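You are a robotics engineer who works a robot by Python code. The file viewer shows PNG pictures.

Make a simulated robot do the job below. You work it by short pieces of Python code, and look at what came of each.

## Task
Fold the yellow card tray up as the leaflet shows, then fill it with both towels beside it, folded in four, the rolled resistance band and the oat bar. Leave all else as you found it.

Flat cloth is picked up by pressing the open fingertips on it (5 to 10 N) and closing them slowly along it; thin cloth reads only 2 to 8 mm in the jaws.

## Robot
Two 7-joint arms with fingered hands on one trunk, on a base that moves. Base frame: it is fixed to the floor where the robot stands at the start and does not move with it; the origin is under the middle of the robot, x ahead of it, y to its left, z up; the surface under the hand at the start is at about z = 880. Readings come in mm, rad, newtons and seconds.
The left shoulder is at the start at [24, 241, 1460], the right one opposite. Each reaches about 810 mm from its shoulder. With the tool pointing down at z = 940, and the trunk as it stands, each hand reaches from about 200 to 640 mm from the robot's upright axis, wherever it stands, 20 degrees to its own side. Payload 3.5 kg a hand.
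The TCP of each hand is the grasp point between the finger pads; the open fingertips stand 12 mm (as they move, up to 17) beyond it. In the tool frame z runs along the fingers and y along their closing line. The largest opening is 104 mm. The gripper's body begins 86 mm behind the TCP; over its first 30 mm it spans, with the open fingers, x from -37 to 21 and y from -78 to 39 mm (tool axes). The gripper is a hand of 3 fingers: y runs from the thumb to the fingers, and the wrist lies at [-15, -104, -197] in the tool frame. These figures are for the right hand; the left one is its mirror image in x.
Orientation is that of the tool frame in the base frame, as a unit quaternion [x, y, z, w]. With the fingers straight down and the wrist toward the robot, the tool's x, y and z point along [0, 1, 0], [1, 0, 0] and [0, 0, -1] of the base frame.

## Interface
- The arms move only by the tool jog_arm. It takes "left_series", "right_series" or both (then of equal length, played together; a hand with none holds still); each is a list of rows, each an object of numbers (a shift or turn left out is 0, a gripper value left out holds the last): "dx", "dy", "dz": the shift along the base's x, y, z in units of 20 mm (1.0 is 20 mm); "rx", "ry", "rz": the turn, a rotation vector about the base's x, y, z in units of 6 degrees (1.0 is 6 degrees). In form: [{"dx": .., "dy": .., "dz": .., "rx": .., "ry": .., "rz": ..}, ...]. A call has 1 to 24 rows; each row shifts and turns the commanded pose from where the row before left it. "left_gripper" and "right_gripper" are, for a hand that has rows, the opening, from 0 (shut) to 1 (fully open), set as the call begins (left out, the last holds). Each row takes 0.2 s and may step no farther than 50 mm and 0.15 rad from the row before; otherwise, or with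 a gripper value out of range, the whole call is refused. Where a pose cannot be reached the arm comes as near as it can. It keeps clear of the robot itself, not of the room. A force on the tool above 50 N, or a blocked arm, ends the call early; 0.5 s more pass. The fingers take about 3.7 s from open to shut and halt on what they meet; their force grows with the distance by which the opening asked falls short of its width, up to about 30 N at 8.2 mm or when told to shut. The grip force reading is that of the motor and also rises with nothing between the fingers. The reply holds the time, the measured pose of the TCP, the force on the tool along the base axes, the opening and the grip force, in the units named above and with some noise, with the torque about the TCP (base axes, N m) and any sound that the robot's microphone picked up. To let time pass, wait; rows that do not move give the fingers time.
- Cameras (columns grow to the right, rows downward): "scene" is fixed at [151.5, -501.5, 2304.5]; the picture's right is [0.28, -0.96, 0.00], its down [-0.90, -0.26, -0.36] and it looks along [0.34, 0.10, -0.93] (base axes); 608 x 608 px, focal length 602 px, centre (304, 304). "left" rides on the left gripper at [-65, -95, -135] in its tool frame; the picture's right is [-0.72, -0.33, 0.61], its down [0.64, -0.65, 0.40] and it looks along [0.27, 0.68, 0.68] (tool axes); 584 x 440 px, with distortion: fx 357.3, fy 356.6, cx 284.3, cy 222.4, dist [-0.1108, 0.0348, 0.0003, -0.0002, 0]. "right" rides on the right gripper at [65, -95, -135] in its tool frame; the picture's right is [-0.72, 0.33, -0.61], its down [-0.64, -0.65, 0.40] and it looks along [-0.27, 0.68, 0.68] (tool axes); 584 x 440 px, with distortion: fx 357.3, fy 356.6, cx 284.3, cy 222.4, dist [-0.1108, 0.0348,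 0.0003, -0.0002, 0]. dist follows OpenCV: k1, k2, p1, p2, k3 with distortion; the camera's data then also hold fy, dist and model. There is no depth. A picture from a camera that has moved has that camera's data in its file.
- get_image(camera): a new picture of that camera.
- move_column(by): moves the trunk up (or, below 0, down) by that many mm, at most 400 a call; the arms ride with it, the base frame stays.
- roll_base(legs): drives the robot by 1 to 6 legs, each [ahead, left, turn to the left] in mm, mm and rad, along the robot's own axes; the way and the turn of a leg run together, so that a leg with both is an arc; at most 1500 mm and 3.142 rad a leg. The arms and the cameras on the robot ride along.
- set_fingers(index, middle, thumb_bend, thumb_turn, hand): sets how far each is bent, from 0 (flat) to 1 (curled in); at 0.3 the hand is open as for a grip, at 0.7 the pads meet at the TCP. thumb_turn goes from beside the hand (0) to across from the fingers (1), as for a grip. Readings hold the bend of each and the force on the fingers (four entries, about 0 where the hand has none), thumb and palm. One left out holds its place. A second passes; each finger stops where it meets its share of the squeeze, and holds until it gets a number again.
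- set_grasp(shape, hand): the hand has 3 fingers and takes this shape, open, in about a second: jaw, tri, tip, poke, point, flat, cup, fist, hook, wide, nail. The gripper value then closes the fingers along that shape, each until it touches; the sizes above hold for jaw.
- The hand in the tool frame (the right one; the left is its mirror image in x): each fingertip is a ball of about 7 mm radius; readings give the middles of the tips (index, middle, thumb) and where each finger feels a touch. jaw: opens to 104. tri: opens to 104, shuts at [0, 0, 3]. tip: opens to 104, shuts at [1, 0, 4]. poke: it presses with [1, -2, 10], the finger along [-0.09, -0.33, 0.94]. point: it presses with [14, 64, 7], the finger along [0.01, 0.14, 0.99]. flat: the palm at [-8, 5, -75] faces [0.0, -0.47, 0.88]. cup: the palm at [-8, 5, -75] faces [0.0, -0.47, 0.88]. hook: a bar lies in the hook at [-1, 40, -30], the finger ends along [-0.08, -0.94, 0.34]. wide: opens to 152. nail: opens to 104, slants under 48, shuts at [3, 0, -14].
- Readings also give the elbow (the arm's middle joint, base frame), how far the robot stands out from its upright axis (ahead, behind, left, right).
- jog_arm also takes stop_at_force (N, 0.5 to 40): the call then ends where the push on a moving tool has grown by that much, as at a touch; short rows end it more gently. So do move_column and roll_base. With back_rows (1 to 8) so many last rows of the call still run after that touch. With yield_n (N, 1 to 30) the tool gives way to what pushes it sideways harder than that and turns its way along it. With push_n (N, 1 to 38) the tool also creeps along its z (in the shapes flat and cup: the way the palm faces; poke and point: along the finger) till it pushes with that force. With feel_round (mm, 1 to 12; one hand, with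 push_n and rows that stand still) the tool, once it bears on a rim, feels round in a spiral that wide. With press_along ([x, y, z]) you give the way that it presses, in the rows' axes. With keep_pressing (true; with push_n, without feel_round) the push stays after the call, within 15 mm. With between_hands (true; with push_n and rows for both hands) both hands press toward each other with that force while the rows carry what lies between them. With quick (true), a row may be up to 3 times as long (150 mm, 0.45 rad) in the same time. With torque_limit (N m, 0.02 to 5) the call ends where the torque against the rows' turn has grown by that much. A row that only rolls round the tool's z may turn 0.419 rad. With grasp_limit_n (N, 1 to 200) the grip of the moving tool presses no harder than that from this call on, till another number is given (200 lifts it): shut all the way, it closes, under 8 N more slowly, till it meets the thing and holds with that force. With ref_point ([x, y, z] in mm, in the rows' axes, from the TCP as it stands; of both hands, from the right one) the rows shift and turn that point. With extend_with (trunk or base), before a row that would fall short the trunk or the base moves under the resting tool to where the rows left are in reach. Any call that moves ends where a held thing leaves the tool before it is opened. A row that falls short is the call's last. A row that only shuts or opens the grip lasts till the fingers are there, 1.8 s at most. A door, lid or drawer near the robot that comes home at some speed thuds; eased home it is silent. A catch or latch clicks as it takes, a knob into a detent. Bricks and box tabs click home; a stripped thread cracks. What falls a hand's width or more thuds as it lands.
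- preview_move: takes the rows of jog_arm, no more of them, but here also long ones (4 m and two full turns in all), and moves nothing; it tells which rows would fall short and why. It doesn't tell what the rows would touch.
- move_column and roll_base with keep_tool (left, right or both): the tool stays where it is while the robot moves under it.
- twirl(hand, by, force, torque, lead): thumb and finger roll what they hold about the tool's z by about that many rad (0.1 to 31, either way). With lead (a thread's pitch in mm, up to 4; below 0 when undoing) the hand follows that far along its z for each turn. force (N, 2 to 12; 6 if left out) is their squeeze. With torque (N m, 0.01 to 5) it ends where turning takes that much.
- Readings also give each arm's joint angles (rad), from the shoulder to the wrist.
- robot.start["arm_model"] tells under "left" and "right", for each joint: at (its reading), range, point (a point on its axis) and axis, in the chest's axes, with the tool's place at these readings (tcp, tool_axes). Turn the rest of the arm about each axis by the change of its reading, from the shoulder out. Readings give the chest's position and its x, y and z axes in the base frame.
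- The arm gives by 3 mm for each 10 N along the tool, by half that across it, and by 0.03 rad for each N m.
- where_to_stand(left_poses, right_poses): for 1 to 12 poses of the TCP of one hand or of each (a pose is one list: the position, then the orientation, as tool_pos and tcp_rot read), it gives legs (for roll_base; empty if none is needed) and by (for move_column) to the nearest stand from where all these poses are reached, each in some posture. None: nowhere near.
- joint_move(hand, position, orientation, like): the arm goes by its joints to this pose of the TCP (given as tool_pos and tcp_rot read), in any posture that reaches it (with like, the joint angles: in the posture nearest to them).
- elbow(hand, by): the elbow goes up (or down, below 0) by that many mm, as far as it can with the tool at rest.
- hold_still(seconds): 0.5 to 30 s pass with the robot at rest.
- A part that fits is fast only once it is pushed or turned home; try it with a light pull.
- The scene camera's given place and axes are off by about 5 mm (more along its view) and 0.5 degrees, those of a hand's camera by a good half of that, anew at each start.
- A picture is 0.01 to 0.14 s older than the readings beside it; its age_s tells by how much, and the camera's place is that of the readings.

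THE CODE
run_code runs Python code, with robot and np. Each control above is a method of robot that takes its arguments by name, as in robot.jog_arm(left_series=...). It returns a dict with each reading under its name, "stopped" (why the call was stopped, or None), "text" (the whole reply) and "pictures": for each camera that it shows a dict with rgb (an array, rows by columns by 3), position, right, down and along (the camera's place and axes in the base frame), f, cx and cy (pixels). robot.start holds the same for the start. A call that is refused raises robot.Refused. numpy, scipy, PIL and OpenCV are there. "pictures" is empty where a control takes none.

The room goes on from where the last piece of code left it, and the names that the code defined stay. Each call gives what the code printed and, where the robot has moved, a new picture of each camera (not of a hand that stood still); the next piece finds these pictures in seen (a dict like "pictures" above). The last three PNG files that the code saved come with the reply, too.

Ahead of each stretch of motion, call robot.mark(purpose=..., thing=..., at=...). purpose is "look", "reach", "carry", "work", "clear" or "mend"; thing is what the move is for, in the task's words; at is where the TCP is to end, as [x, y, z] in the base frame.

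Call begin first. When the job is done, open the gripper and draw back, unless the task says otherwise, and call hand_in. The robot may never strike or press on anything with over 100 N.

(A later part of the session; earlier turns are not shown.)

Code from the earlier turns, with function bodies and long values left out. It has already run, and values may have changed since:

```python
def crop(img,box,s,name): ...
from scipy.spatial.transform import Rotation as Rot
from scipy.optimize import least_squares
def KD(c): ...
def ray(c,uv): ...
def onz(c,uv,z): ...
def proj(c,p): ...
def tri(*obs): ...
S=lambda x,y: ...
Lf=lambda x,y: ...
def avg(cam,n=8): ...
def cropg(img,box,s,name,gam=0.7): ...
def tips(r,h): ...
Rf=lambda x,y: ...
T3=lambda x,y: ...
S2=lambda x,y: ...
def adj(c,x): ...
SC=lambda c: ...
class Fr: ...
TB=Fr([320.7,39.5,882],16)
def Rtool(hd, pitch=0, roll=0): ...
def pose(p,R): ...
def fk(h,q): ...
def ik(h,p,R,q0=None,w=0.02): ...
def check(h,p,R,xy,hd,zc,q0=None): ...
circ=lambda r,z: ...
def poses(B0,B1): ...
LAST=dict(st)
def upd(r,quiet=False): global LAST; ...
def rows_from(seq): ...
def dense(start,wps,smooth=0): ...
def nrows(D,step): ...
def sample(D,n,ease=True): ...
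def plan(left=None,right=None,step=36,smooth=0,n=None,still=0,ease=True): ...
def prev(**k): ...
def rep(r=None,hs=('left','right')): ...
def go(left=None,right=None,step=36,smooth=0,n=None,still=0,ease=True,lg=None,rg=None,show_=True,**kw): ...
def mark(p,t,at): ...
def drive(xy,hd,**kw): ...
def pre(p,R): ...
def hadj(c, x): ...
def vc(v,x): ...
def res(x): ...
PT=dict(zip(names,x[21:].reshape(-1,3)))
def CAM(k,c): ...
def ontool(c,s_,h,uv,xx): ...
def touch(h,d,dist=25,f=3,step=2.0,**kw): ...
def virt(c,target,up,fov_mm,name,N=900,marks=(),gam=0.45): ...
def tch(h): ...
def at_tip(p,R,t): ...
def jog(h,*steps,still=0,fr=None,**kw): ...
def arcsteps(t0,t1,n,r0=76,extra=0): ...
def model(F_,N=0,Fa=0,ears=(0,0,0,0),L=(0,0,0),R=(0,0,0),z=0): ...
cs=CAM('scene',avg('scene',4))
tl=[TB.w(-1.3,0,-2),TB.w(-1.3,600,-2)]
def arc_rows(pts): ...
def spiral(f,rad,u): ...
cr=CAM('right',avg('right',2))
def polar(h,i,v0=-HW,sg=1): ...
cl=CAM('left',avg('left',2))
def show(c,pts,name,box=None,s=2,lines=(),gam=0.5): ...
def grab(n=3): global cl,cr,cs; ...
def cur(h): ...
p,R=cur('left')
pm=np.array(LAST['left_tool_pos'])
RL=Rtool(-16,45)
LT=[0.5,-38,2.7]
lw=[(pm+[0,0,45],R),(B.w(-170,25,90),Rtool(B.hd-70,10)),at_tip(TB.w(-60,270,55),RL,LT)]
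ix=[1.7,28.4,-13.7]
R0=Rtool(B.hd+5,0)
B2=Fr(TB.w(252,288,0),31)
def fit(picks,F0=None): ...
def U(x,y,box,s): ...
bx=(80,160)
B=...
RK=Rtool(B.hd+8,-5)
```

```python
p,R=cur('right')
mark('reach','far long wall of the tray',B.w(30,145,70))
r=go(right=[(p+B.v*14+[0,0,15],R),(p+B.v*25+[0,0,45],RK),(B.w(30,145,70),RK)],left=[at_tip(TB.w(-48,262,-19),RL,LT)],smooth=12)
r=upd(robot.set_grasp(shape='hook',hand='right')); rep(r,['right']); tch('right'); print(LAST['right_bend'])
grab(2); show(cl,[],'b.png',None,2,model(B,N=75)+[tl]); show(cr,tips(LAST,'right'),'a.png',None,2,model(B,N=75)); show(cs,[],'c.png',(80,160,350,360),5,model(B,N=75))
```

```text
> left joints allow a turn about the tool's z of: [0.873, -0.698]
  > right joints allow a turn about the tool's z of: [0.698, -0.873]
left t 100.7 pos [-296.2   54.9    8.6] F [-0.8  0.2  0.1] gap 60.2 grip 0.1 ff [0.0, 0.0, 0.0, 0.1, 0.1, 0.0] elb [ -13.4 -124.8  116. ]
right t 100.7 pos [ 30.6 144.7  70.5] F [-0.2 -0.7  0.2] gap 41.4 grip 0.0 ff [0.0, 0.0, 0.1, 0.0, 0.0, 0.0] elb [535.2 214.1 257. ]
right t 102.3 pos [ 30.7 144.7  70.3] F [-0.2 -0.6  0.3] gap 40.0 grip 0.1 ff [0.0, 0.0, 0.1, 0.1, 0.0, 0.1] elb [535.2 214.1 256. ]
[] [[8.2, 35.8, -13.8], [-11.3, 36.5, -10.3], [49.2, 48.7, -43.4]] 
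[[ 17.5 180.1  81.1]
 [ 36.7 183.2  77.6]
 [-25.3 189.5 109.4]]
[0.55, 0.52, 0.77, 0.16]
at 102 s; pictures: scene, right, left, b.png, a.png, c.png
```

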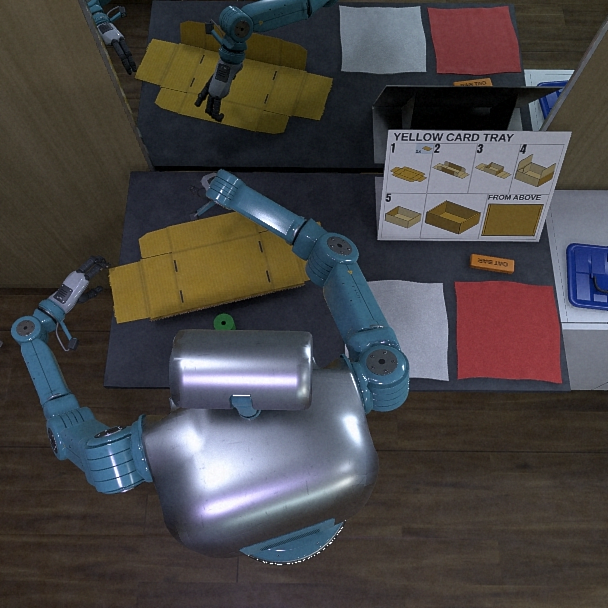

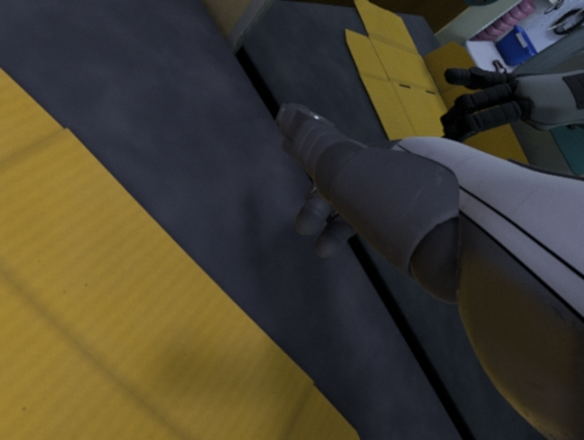

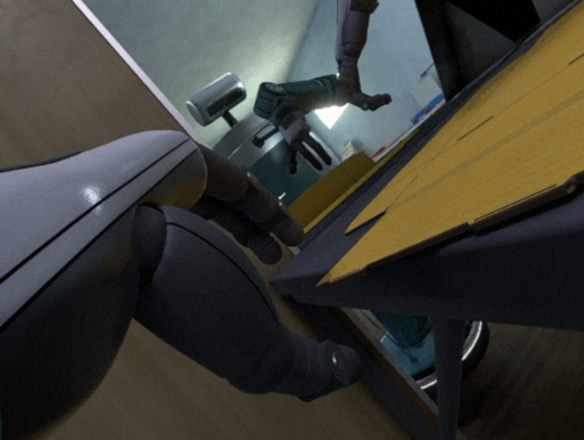

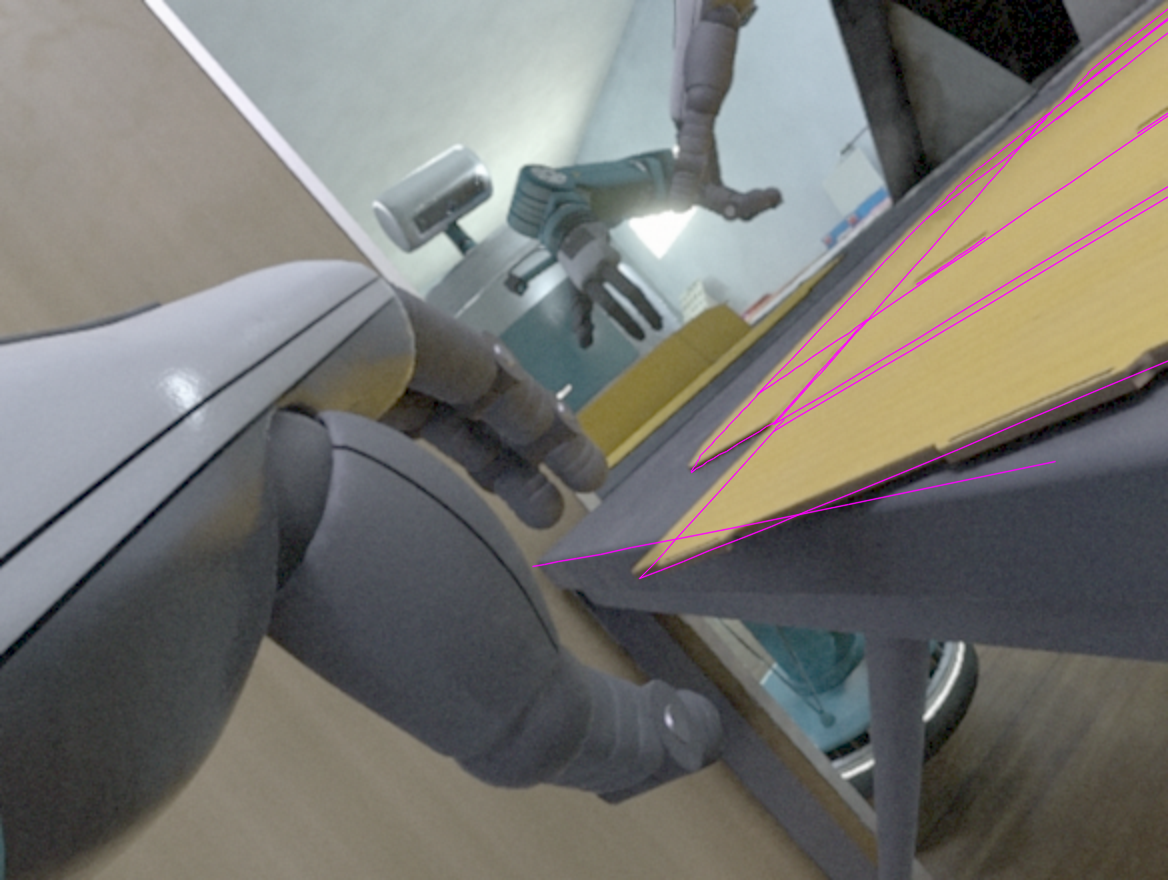

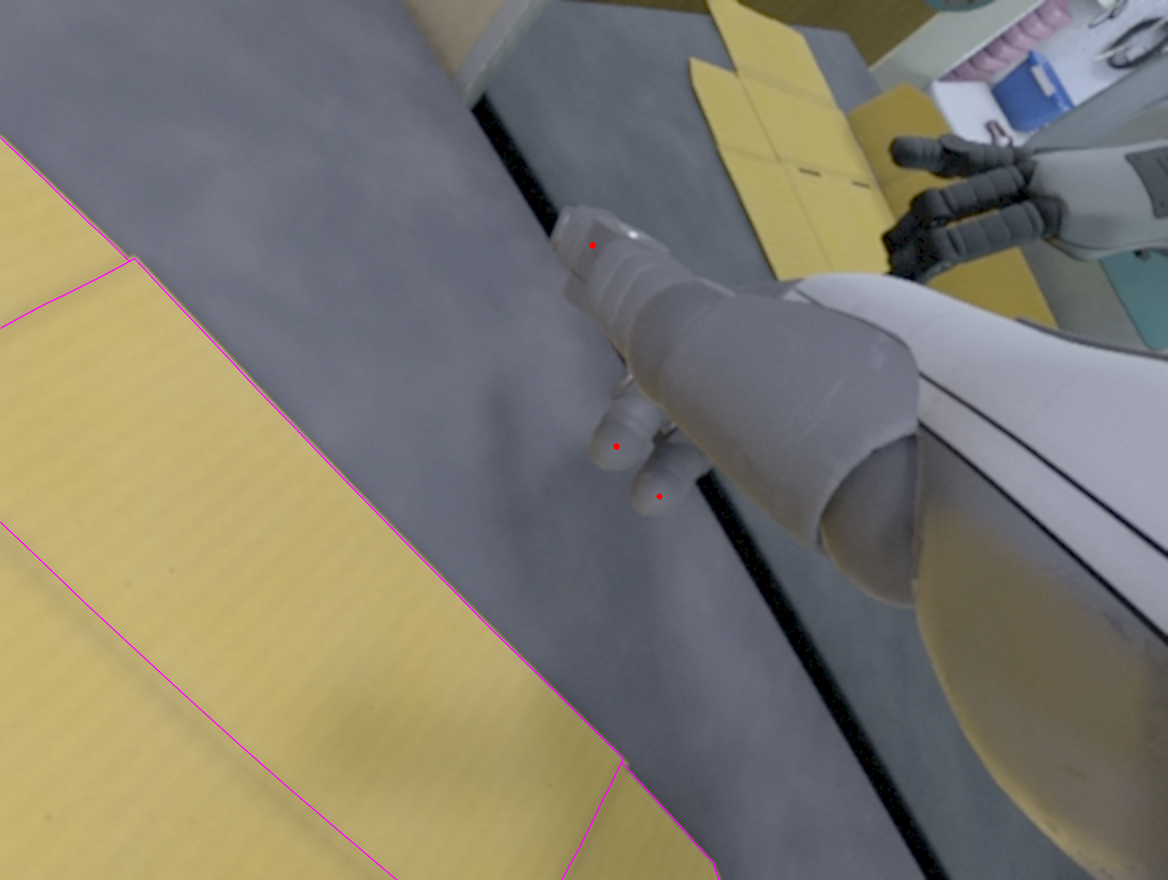

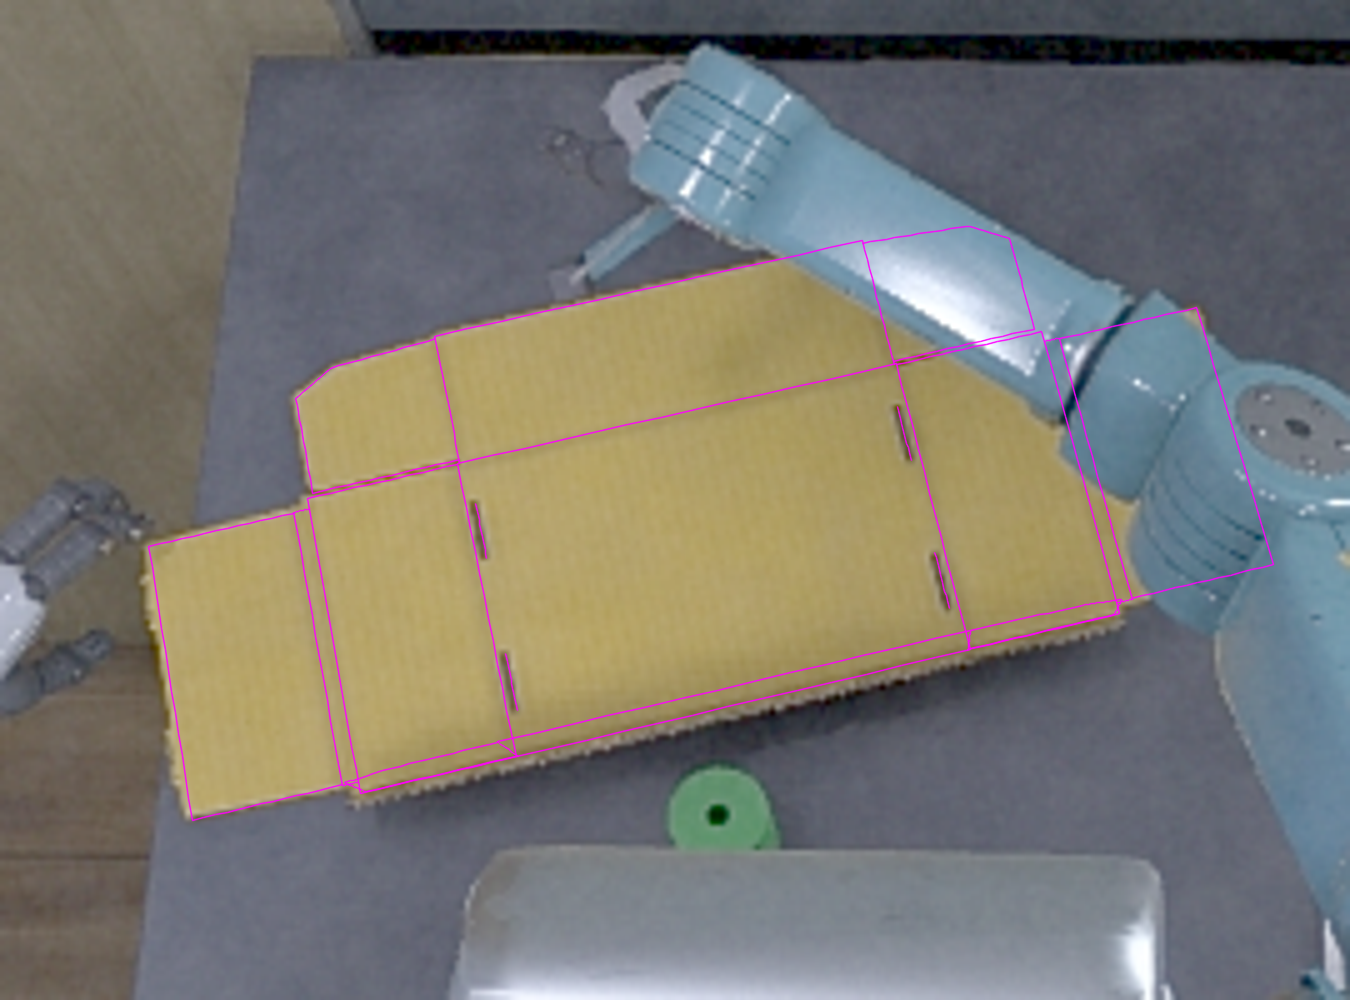

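```python
r=upd(robot.hold_still(seconds=0.5)); tch('right')
mt=LAST['right_fingertips'][1]
RK=Rtool(B.hd+3,0,-9)
print('thumb rel middle',((np.array(LAST['right_fingertips'])-mt)@RK.T)@B.M)
mark('reach','far long wall of the tray',at_tip(B.w(45,176,10),RK,mt)[0])
prev(right=[at_tip(B.w(45,178,9),RK,mt)])
```

```text
[] [[8.3, 33.4, -16.2], [-11.3, 36.5, -10.3], [48.7, 47.8, -41.8]] 
[[ 17.7 178.   83.5]
 [ 36.8 183.3  77.5]
 [-24.6 188.6 107.8]]
thumb rel middle [[-20.1  -4.2   2.8]
 [  0.    0.    0. ]
 [-64.7   7.9  21.7]]
preview 3 every row is in reach
right fingertips at the last pose, as now bent (base frame): [[847.0, -67.0, 895.0], [862.0, -81.0, 891.0], [835.0, -22.0, 913.0]]
at 103 s; pictures: scene
```

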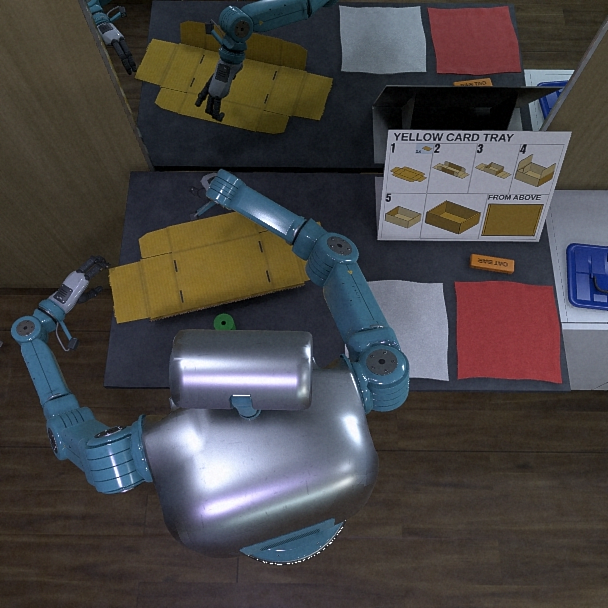

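```python
RK=Rtool(B.hd-14,0,4)
print('rel middle',((np.array(LAST['right_fingertips'])-mt)@RK.T)@B.M)
RL=Rtool(-16,45)
mark('work','overhanging end of the yellow card tray',at_tip(TB.w(-9,296,70),RL,LT)[0])
r=go(left=[at_tip(TB.w(-11.5,295,-19),RL,LT),at_tip(TB.w(-11.5,295,5),RL,LT),at_tip(TB.w(-9,295,70),RL,LT)],right=[at_tip(B.w(45,180,9),RK,mt)],step=14,smooth=4); tch('left'); tch('right')
grab(2); show(cr,tips(LAST,'right'),'a.png',None,2,[[B.w(-115,159.6,z),B.w(115,159.6,z)] for z in(0,10,20,30)]); show(cs,[],'c.png',(80,160,350,360),5,model(B,N=65))
```

```text
rel middle [[-19.3   1.6   7.3]
 [  0.    0.    0. ]
 [-53.2  24.9  35.6]]
  > left joints allow a turn about the tool's z of: [2.094, -0.524]
  > right joints allow a turn about the tool's z of: [0.349, -1.222]
left t 105.6 pos [-250.7   77.9   98.6] F [-0.5  0.2 -0.7] gap 60.5 grip 0.1 ff [0.0, 0.0, 0.0, 0.0, 0.2, 0.0] elb [ -26.3 -119.1  128. ]
right t 105.6 pos [ 24.2 148.   -0.4] F [ 0.1 -0.1  0.4] gap 39.8 grip 0.2 ff [0.1, 0.0, 0.0, 0.1, 0.0, 0.0] elb [514.6 192.9 223. ]
['left_touch: [-, -, [-3.4, -33.0, -3.8]]'] [[-6.1, 37.1, 4.2], [10.8, 36.9, 4.0], [0.9, -39.8, 3.1]] 
[[-225.4   93.7  121.8]
 [-237.3  105.7  121.9]
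 [-270.1   60.7   68.3]]
[] [[8.3, 33.4, -16.2], [-11.3, 36.5, -10.3], [48.7, 47.8, -41.8]] 
[[ 25.3 182.2  16.3]
 [ 44.6 180.6   9. ]
 [ -8.6 205.5  44.6]]
at 106 s; pictures: scene, right, left, a.png, c.png
```

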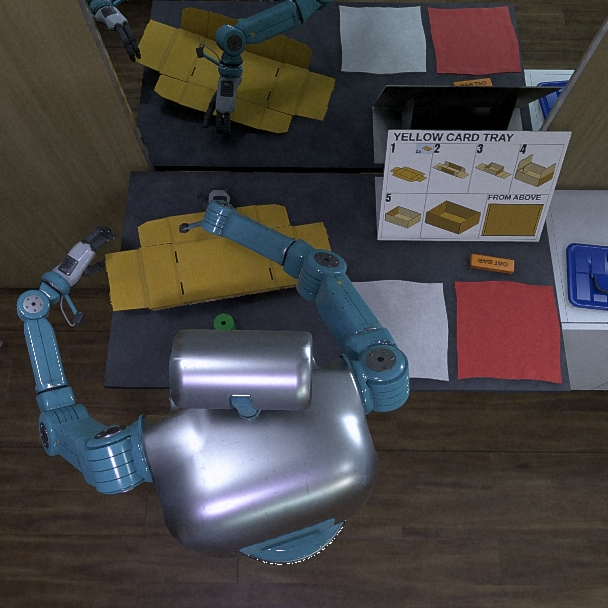

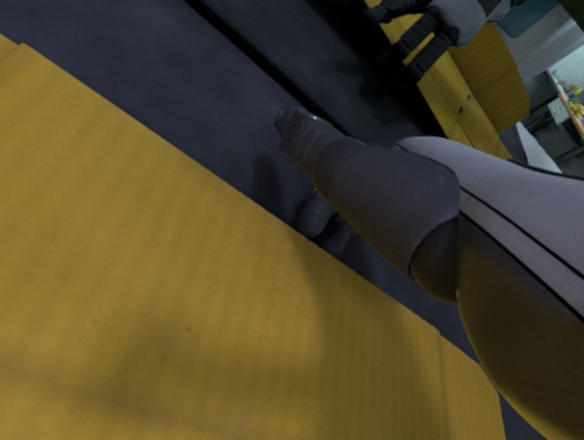

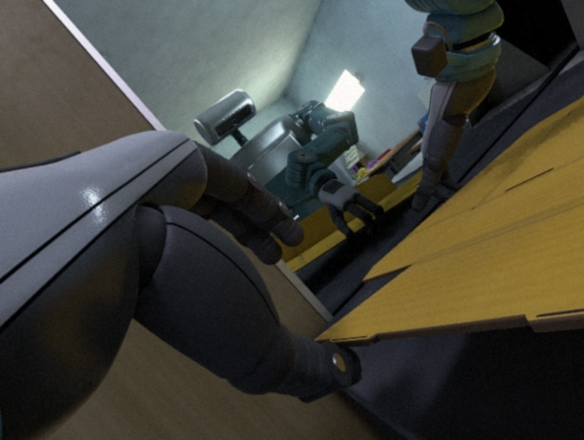

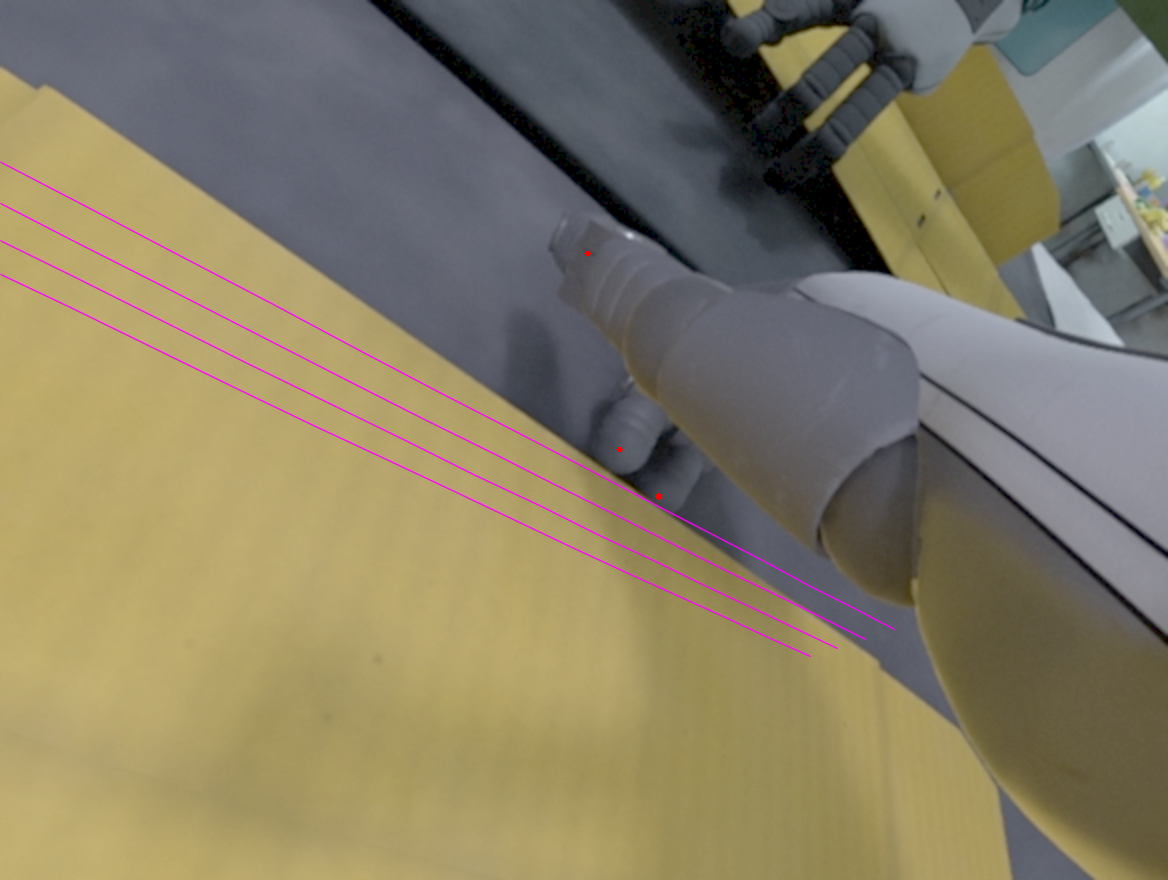

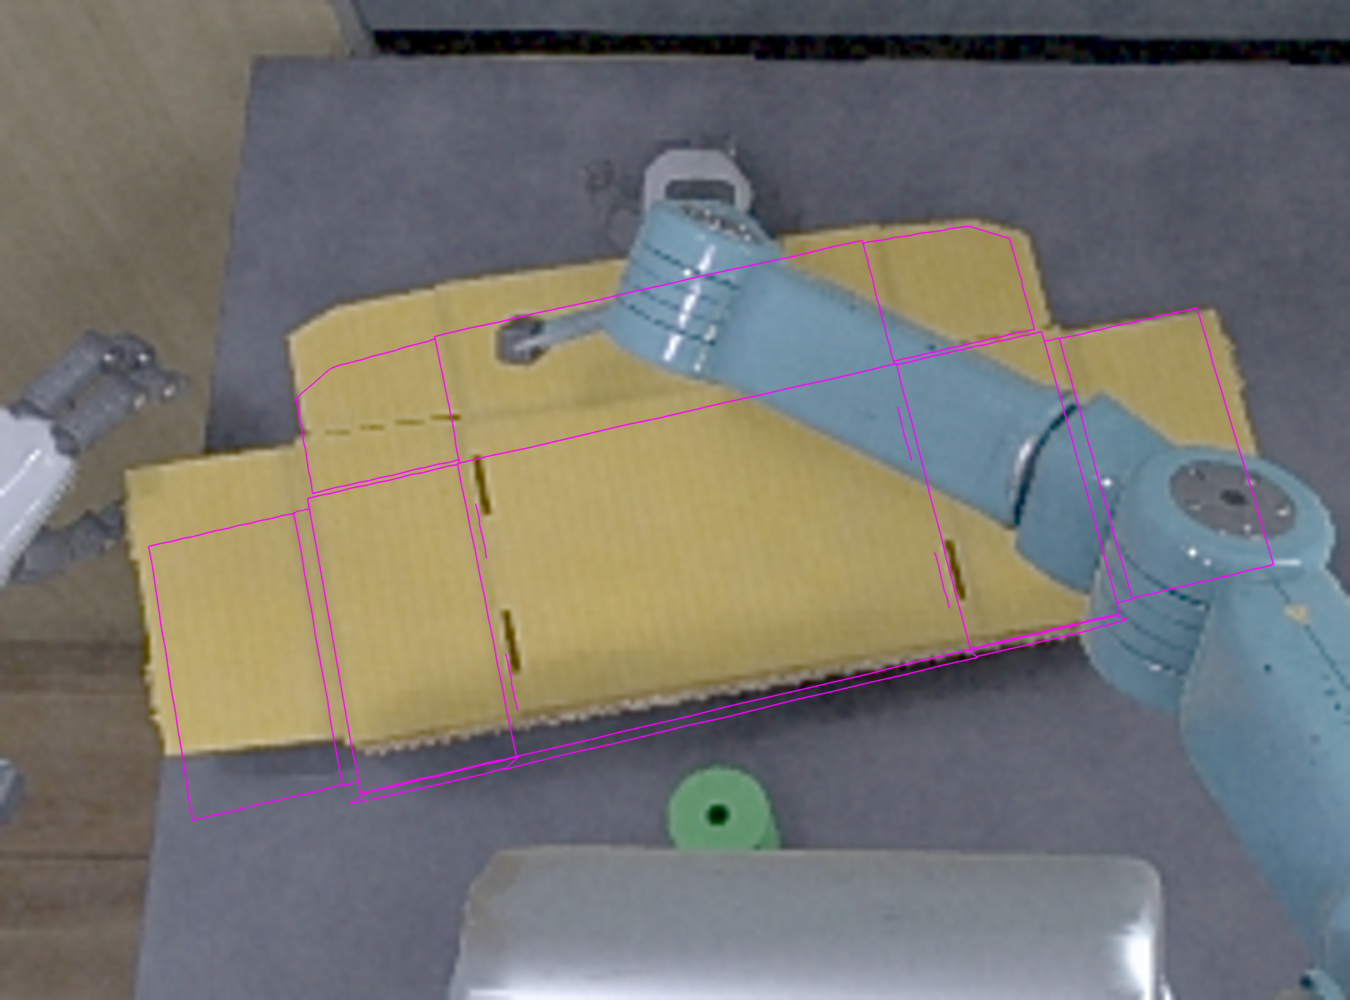

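```python
mark('work','far long wall of the tray',at_tip(B.w(45,145,12),RK,mt)[0])
r=go(right=[at_tip(B.w(45,146,8.5),RK,mt),at_tip(B.w(45,145,12),RK,mt)],step=9,smooth=2); tch('right')
grab(2); show(cr,tips(LAST,'right'),'a.png',None,2,[[B.w(-115,159.6,z),B.w(115,159.6,z)] for z in(0,10,20,30)])
```

```text
> right joints allow a turn about the tool's z of: [0.698, -1.571]
right t 106.9 pos [ 24.5 111.5   2.1] F [ 0.1  0.3 -0.3] gap 39.8 grip 0.1 ff [0.1, 0.1, 0.1, 0.0, 0.0, 0.0] elb [545.9 193.3 204. ]
[] [[8.3, 33.4, -16.2], [-11.3, 36.5, -10.3], [48.7, 47.8, -41.8]] 
[[ 25.5 145.7  18.8]
 [ 44.9 144.1  11.5]
 [ -8.4 169.   47.1]]
at 107 s; pictures: scene, right, a.png
```

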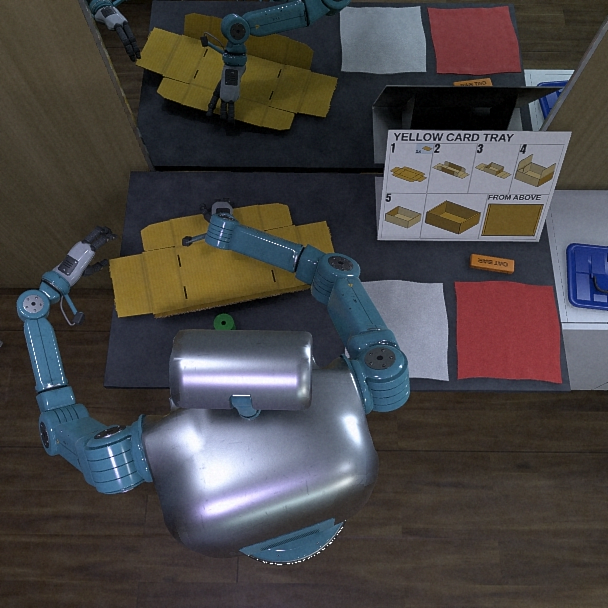

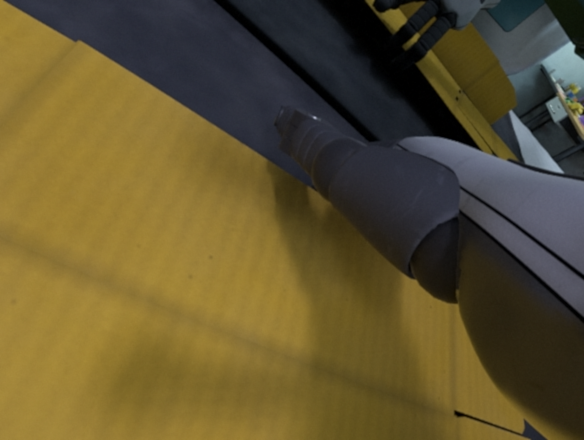

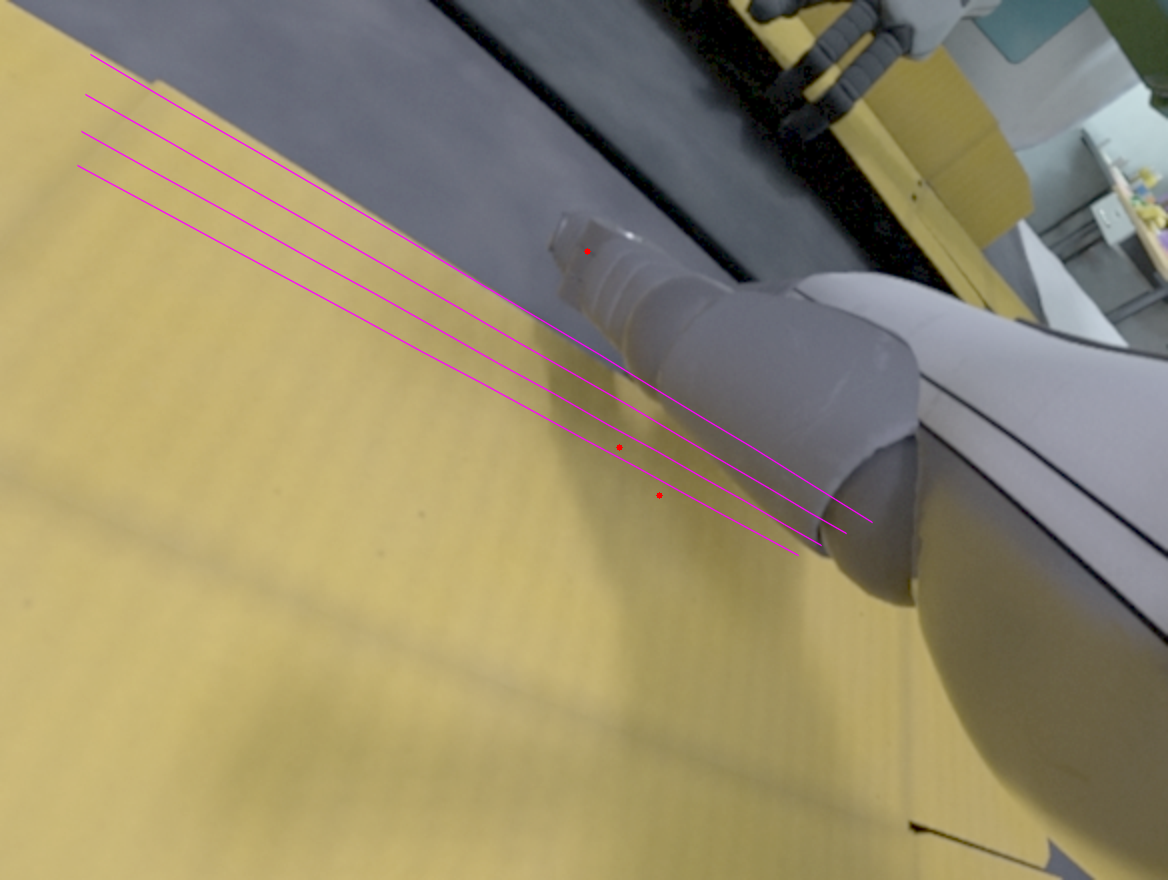

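```python
class FrT(Fr):
    def __init__(s,o,hd,ax=0,ay=0):
        Fr.__init__(s,o,hd); s.M=s.M@Rot.from_euler('xy',[ax,ay],degrees=True).as_matrix()
def tilted(F_,v0,a):  # tilt about the line v=v0
    G=FrT(F_.o,F_.hd,a); G.o=F_.w(0,v0,0)-G.M@np.array([0,v0,0]); return G
B2=Fr(B.w(18,0,0),B.hd)
show(cs,[],'c.png',(80,160,350,360),5,model(tilted(B2,-83,6.5),N=62)); show(cl,[],'b.png',None,2,model(tilted(B2,-83,6.5),N=62)+[tl]); show(cr,[],'a.png',None,2,model(tilted(B2,-83,6.5),N=62))
```

```text
at 107 s; pictures: c.png, b.png, a.png
```

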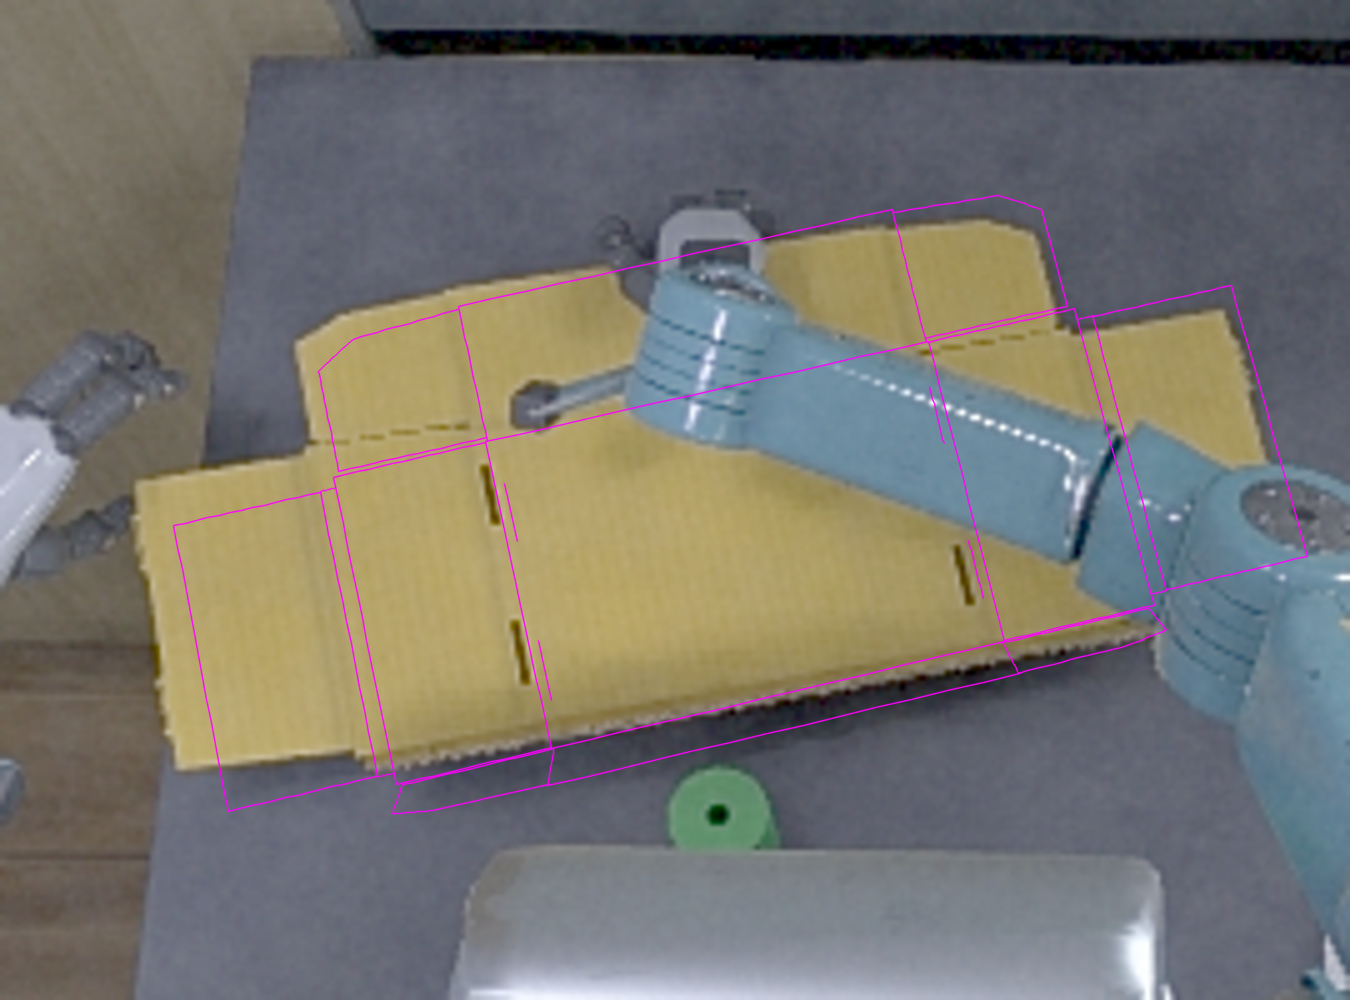

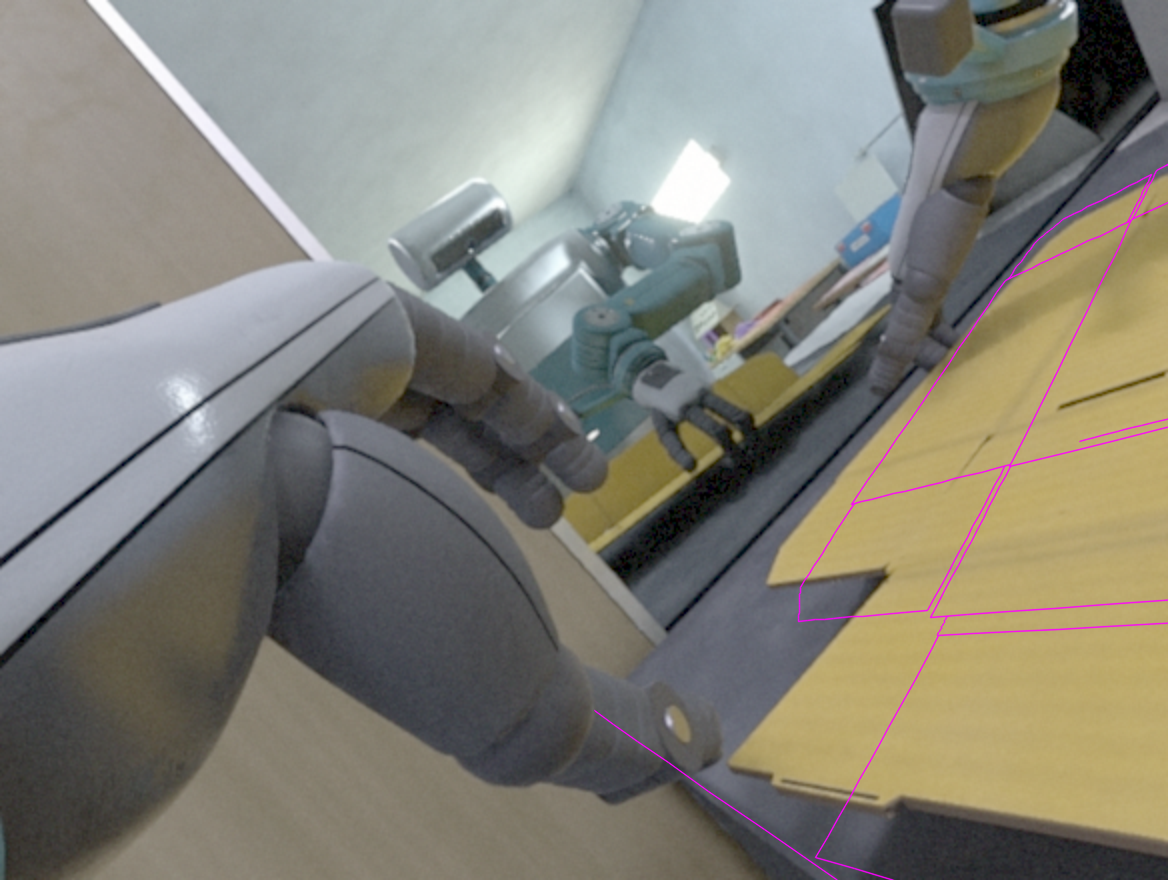

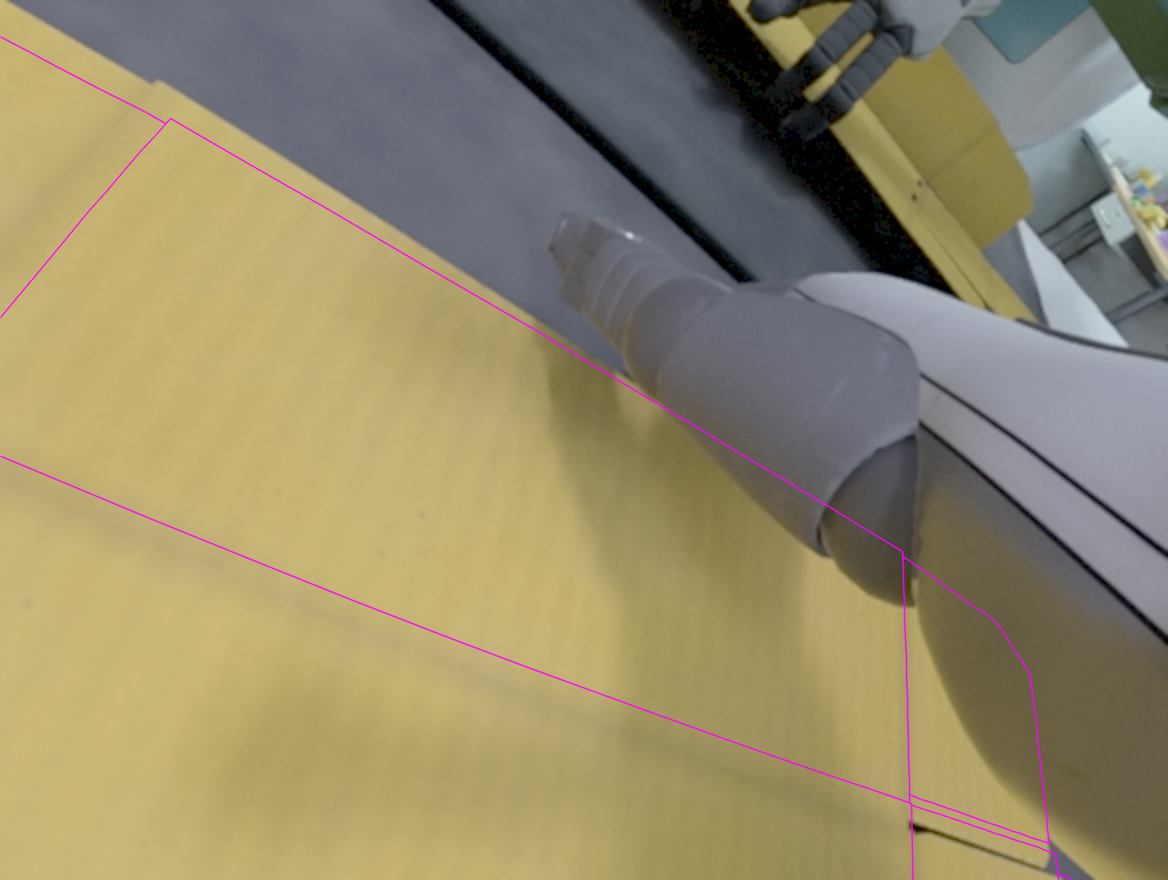

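```python
mark('clear','overhanging end of the yellow card tray',at_tip(TB.w(-40,280,20),RL,LT)[0])
r=go(left=[at_tip(TB.w(-10,295,14),RL,LT),at_tip(TB.w(-36,280,12),RL,LT),at_tip(TB.w(-40,275,35),RL,LT)],step=18,smooth=6); tch('right')
grab(2); show(cs,[],'c.png',(80,160,350,360),5,model(tilted(B2,-83,6.5),N=62)); show(cr,[],'a.png',None,2,model(tilted(B2,-83,6.5),N=62))
```

```text
> left joints allow a turn about the tool's z of: [1.92, -0.524]
left t 108.9 pos [-285.9   66.    63.4] F [-0.5 -0.1 -0.3] gap 60.8 grip 0.0 ff [0.0, 0.1, 0.1, 0.0, 0.0, 0.0] elb [ -24.4 -126.9  123.1]
[] [[8.3, 33.4, -16.2], [-11.3, 36.5, -10.3], [48.7, 47.8, -41.8]] 
[[ 25.9 146.   18.9]
 [ 45.2 144.4  11.6]
 [ -8.  169.3  47.2]]
at 109 s; pictures: scene, left, c.png, a.png
```

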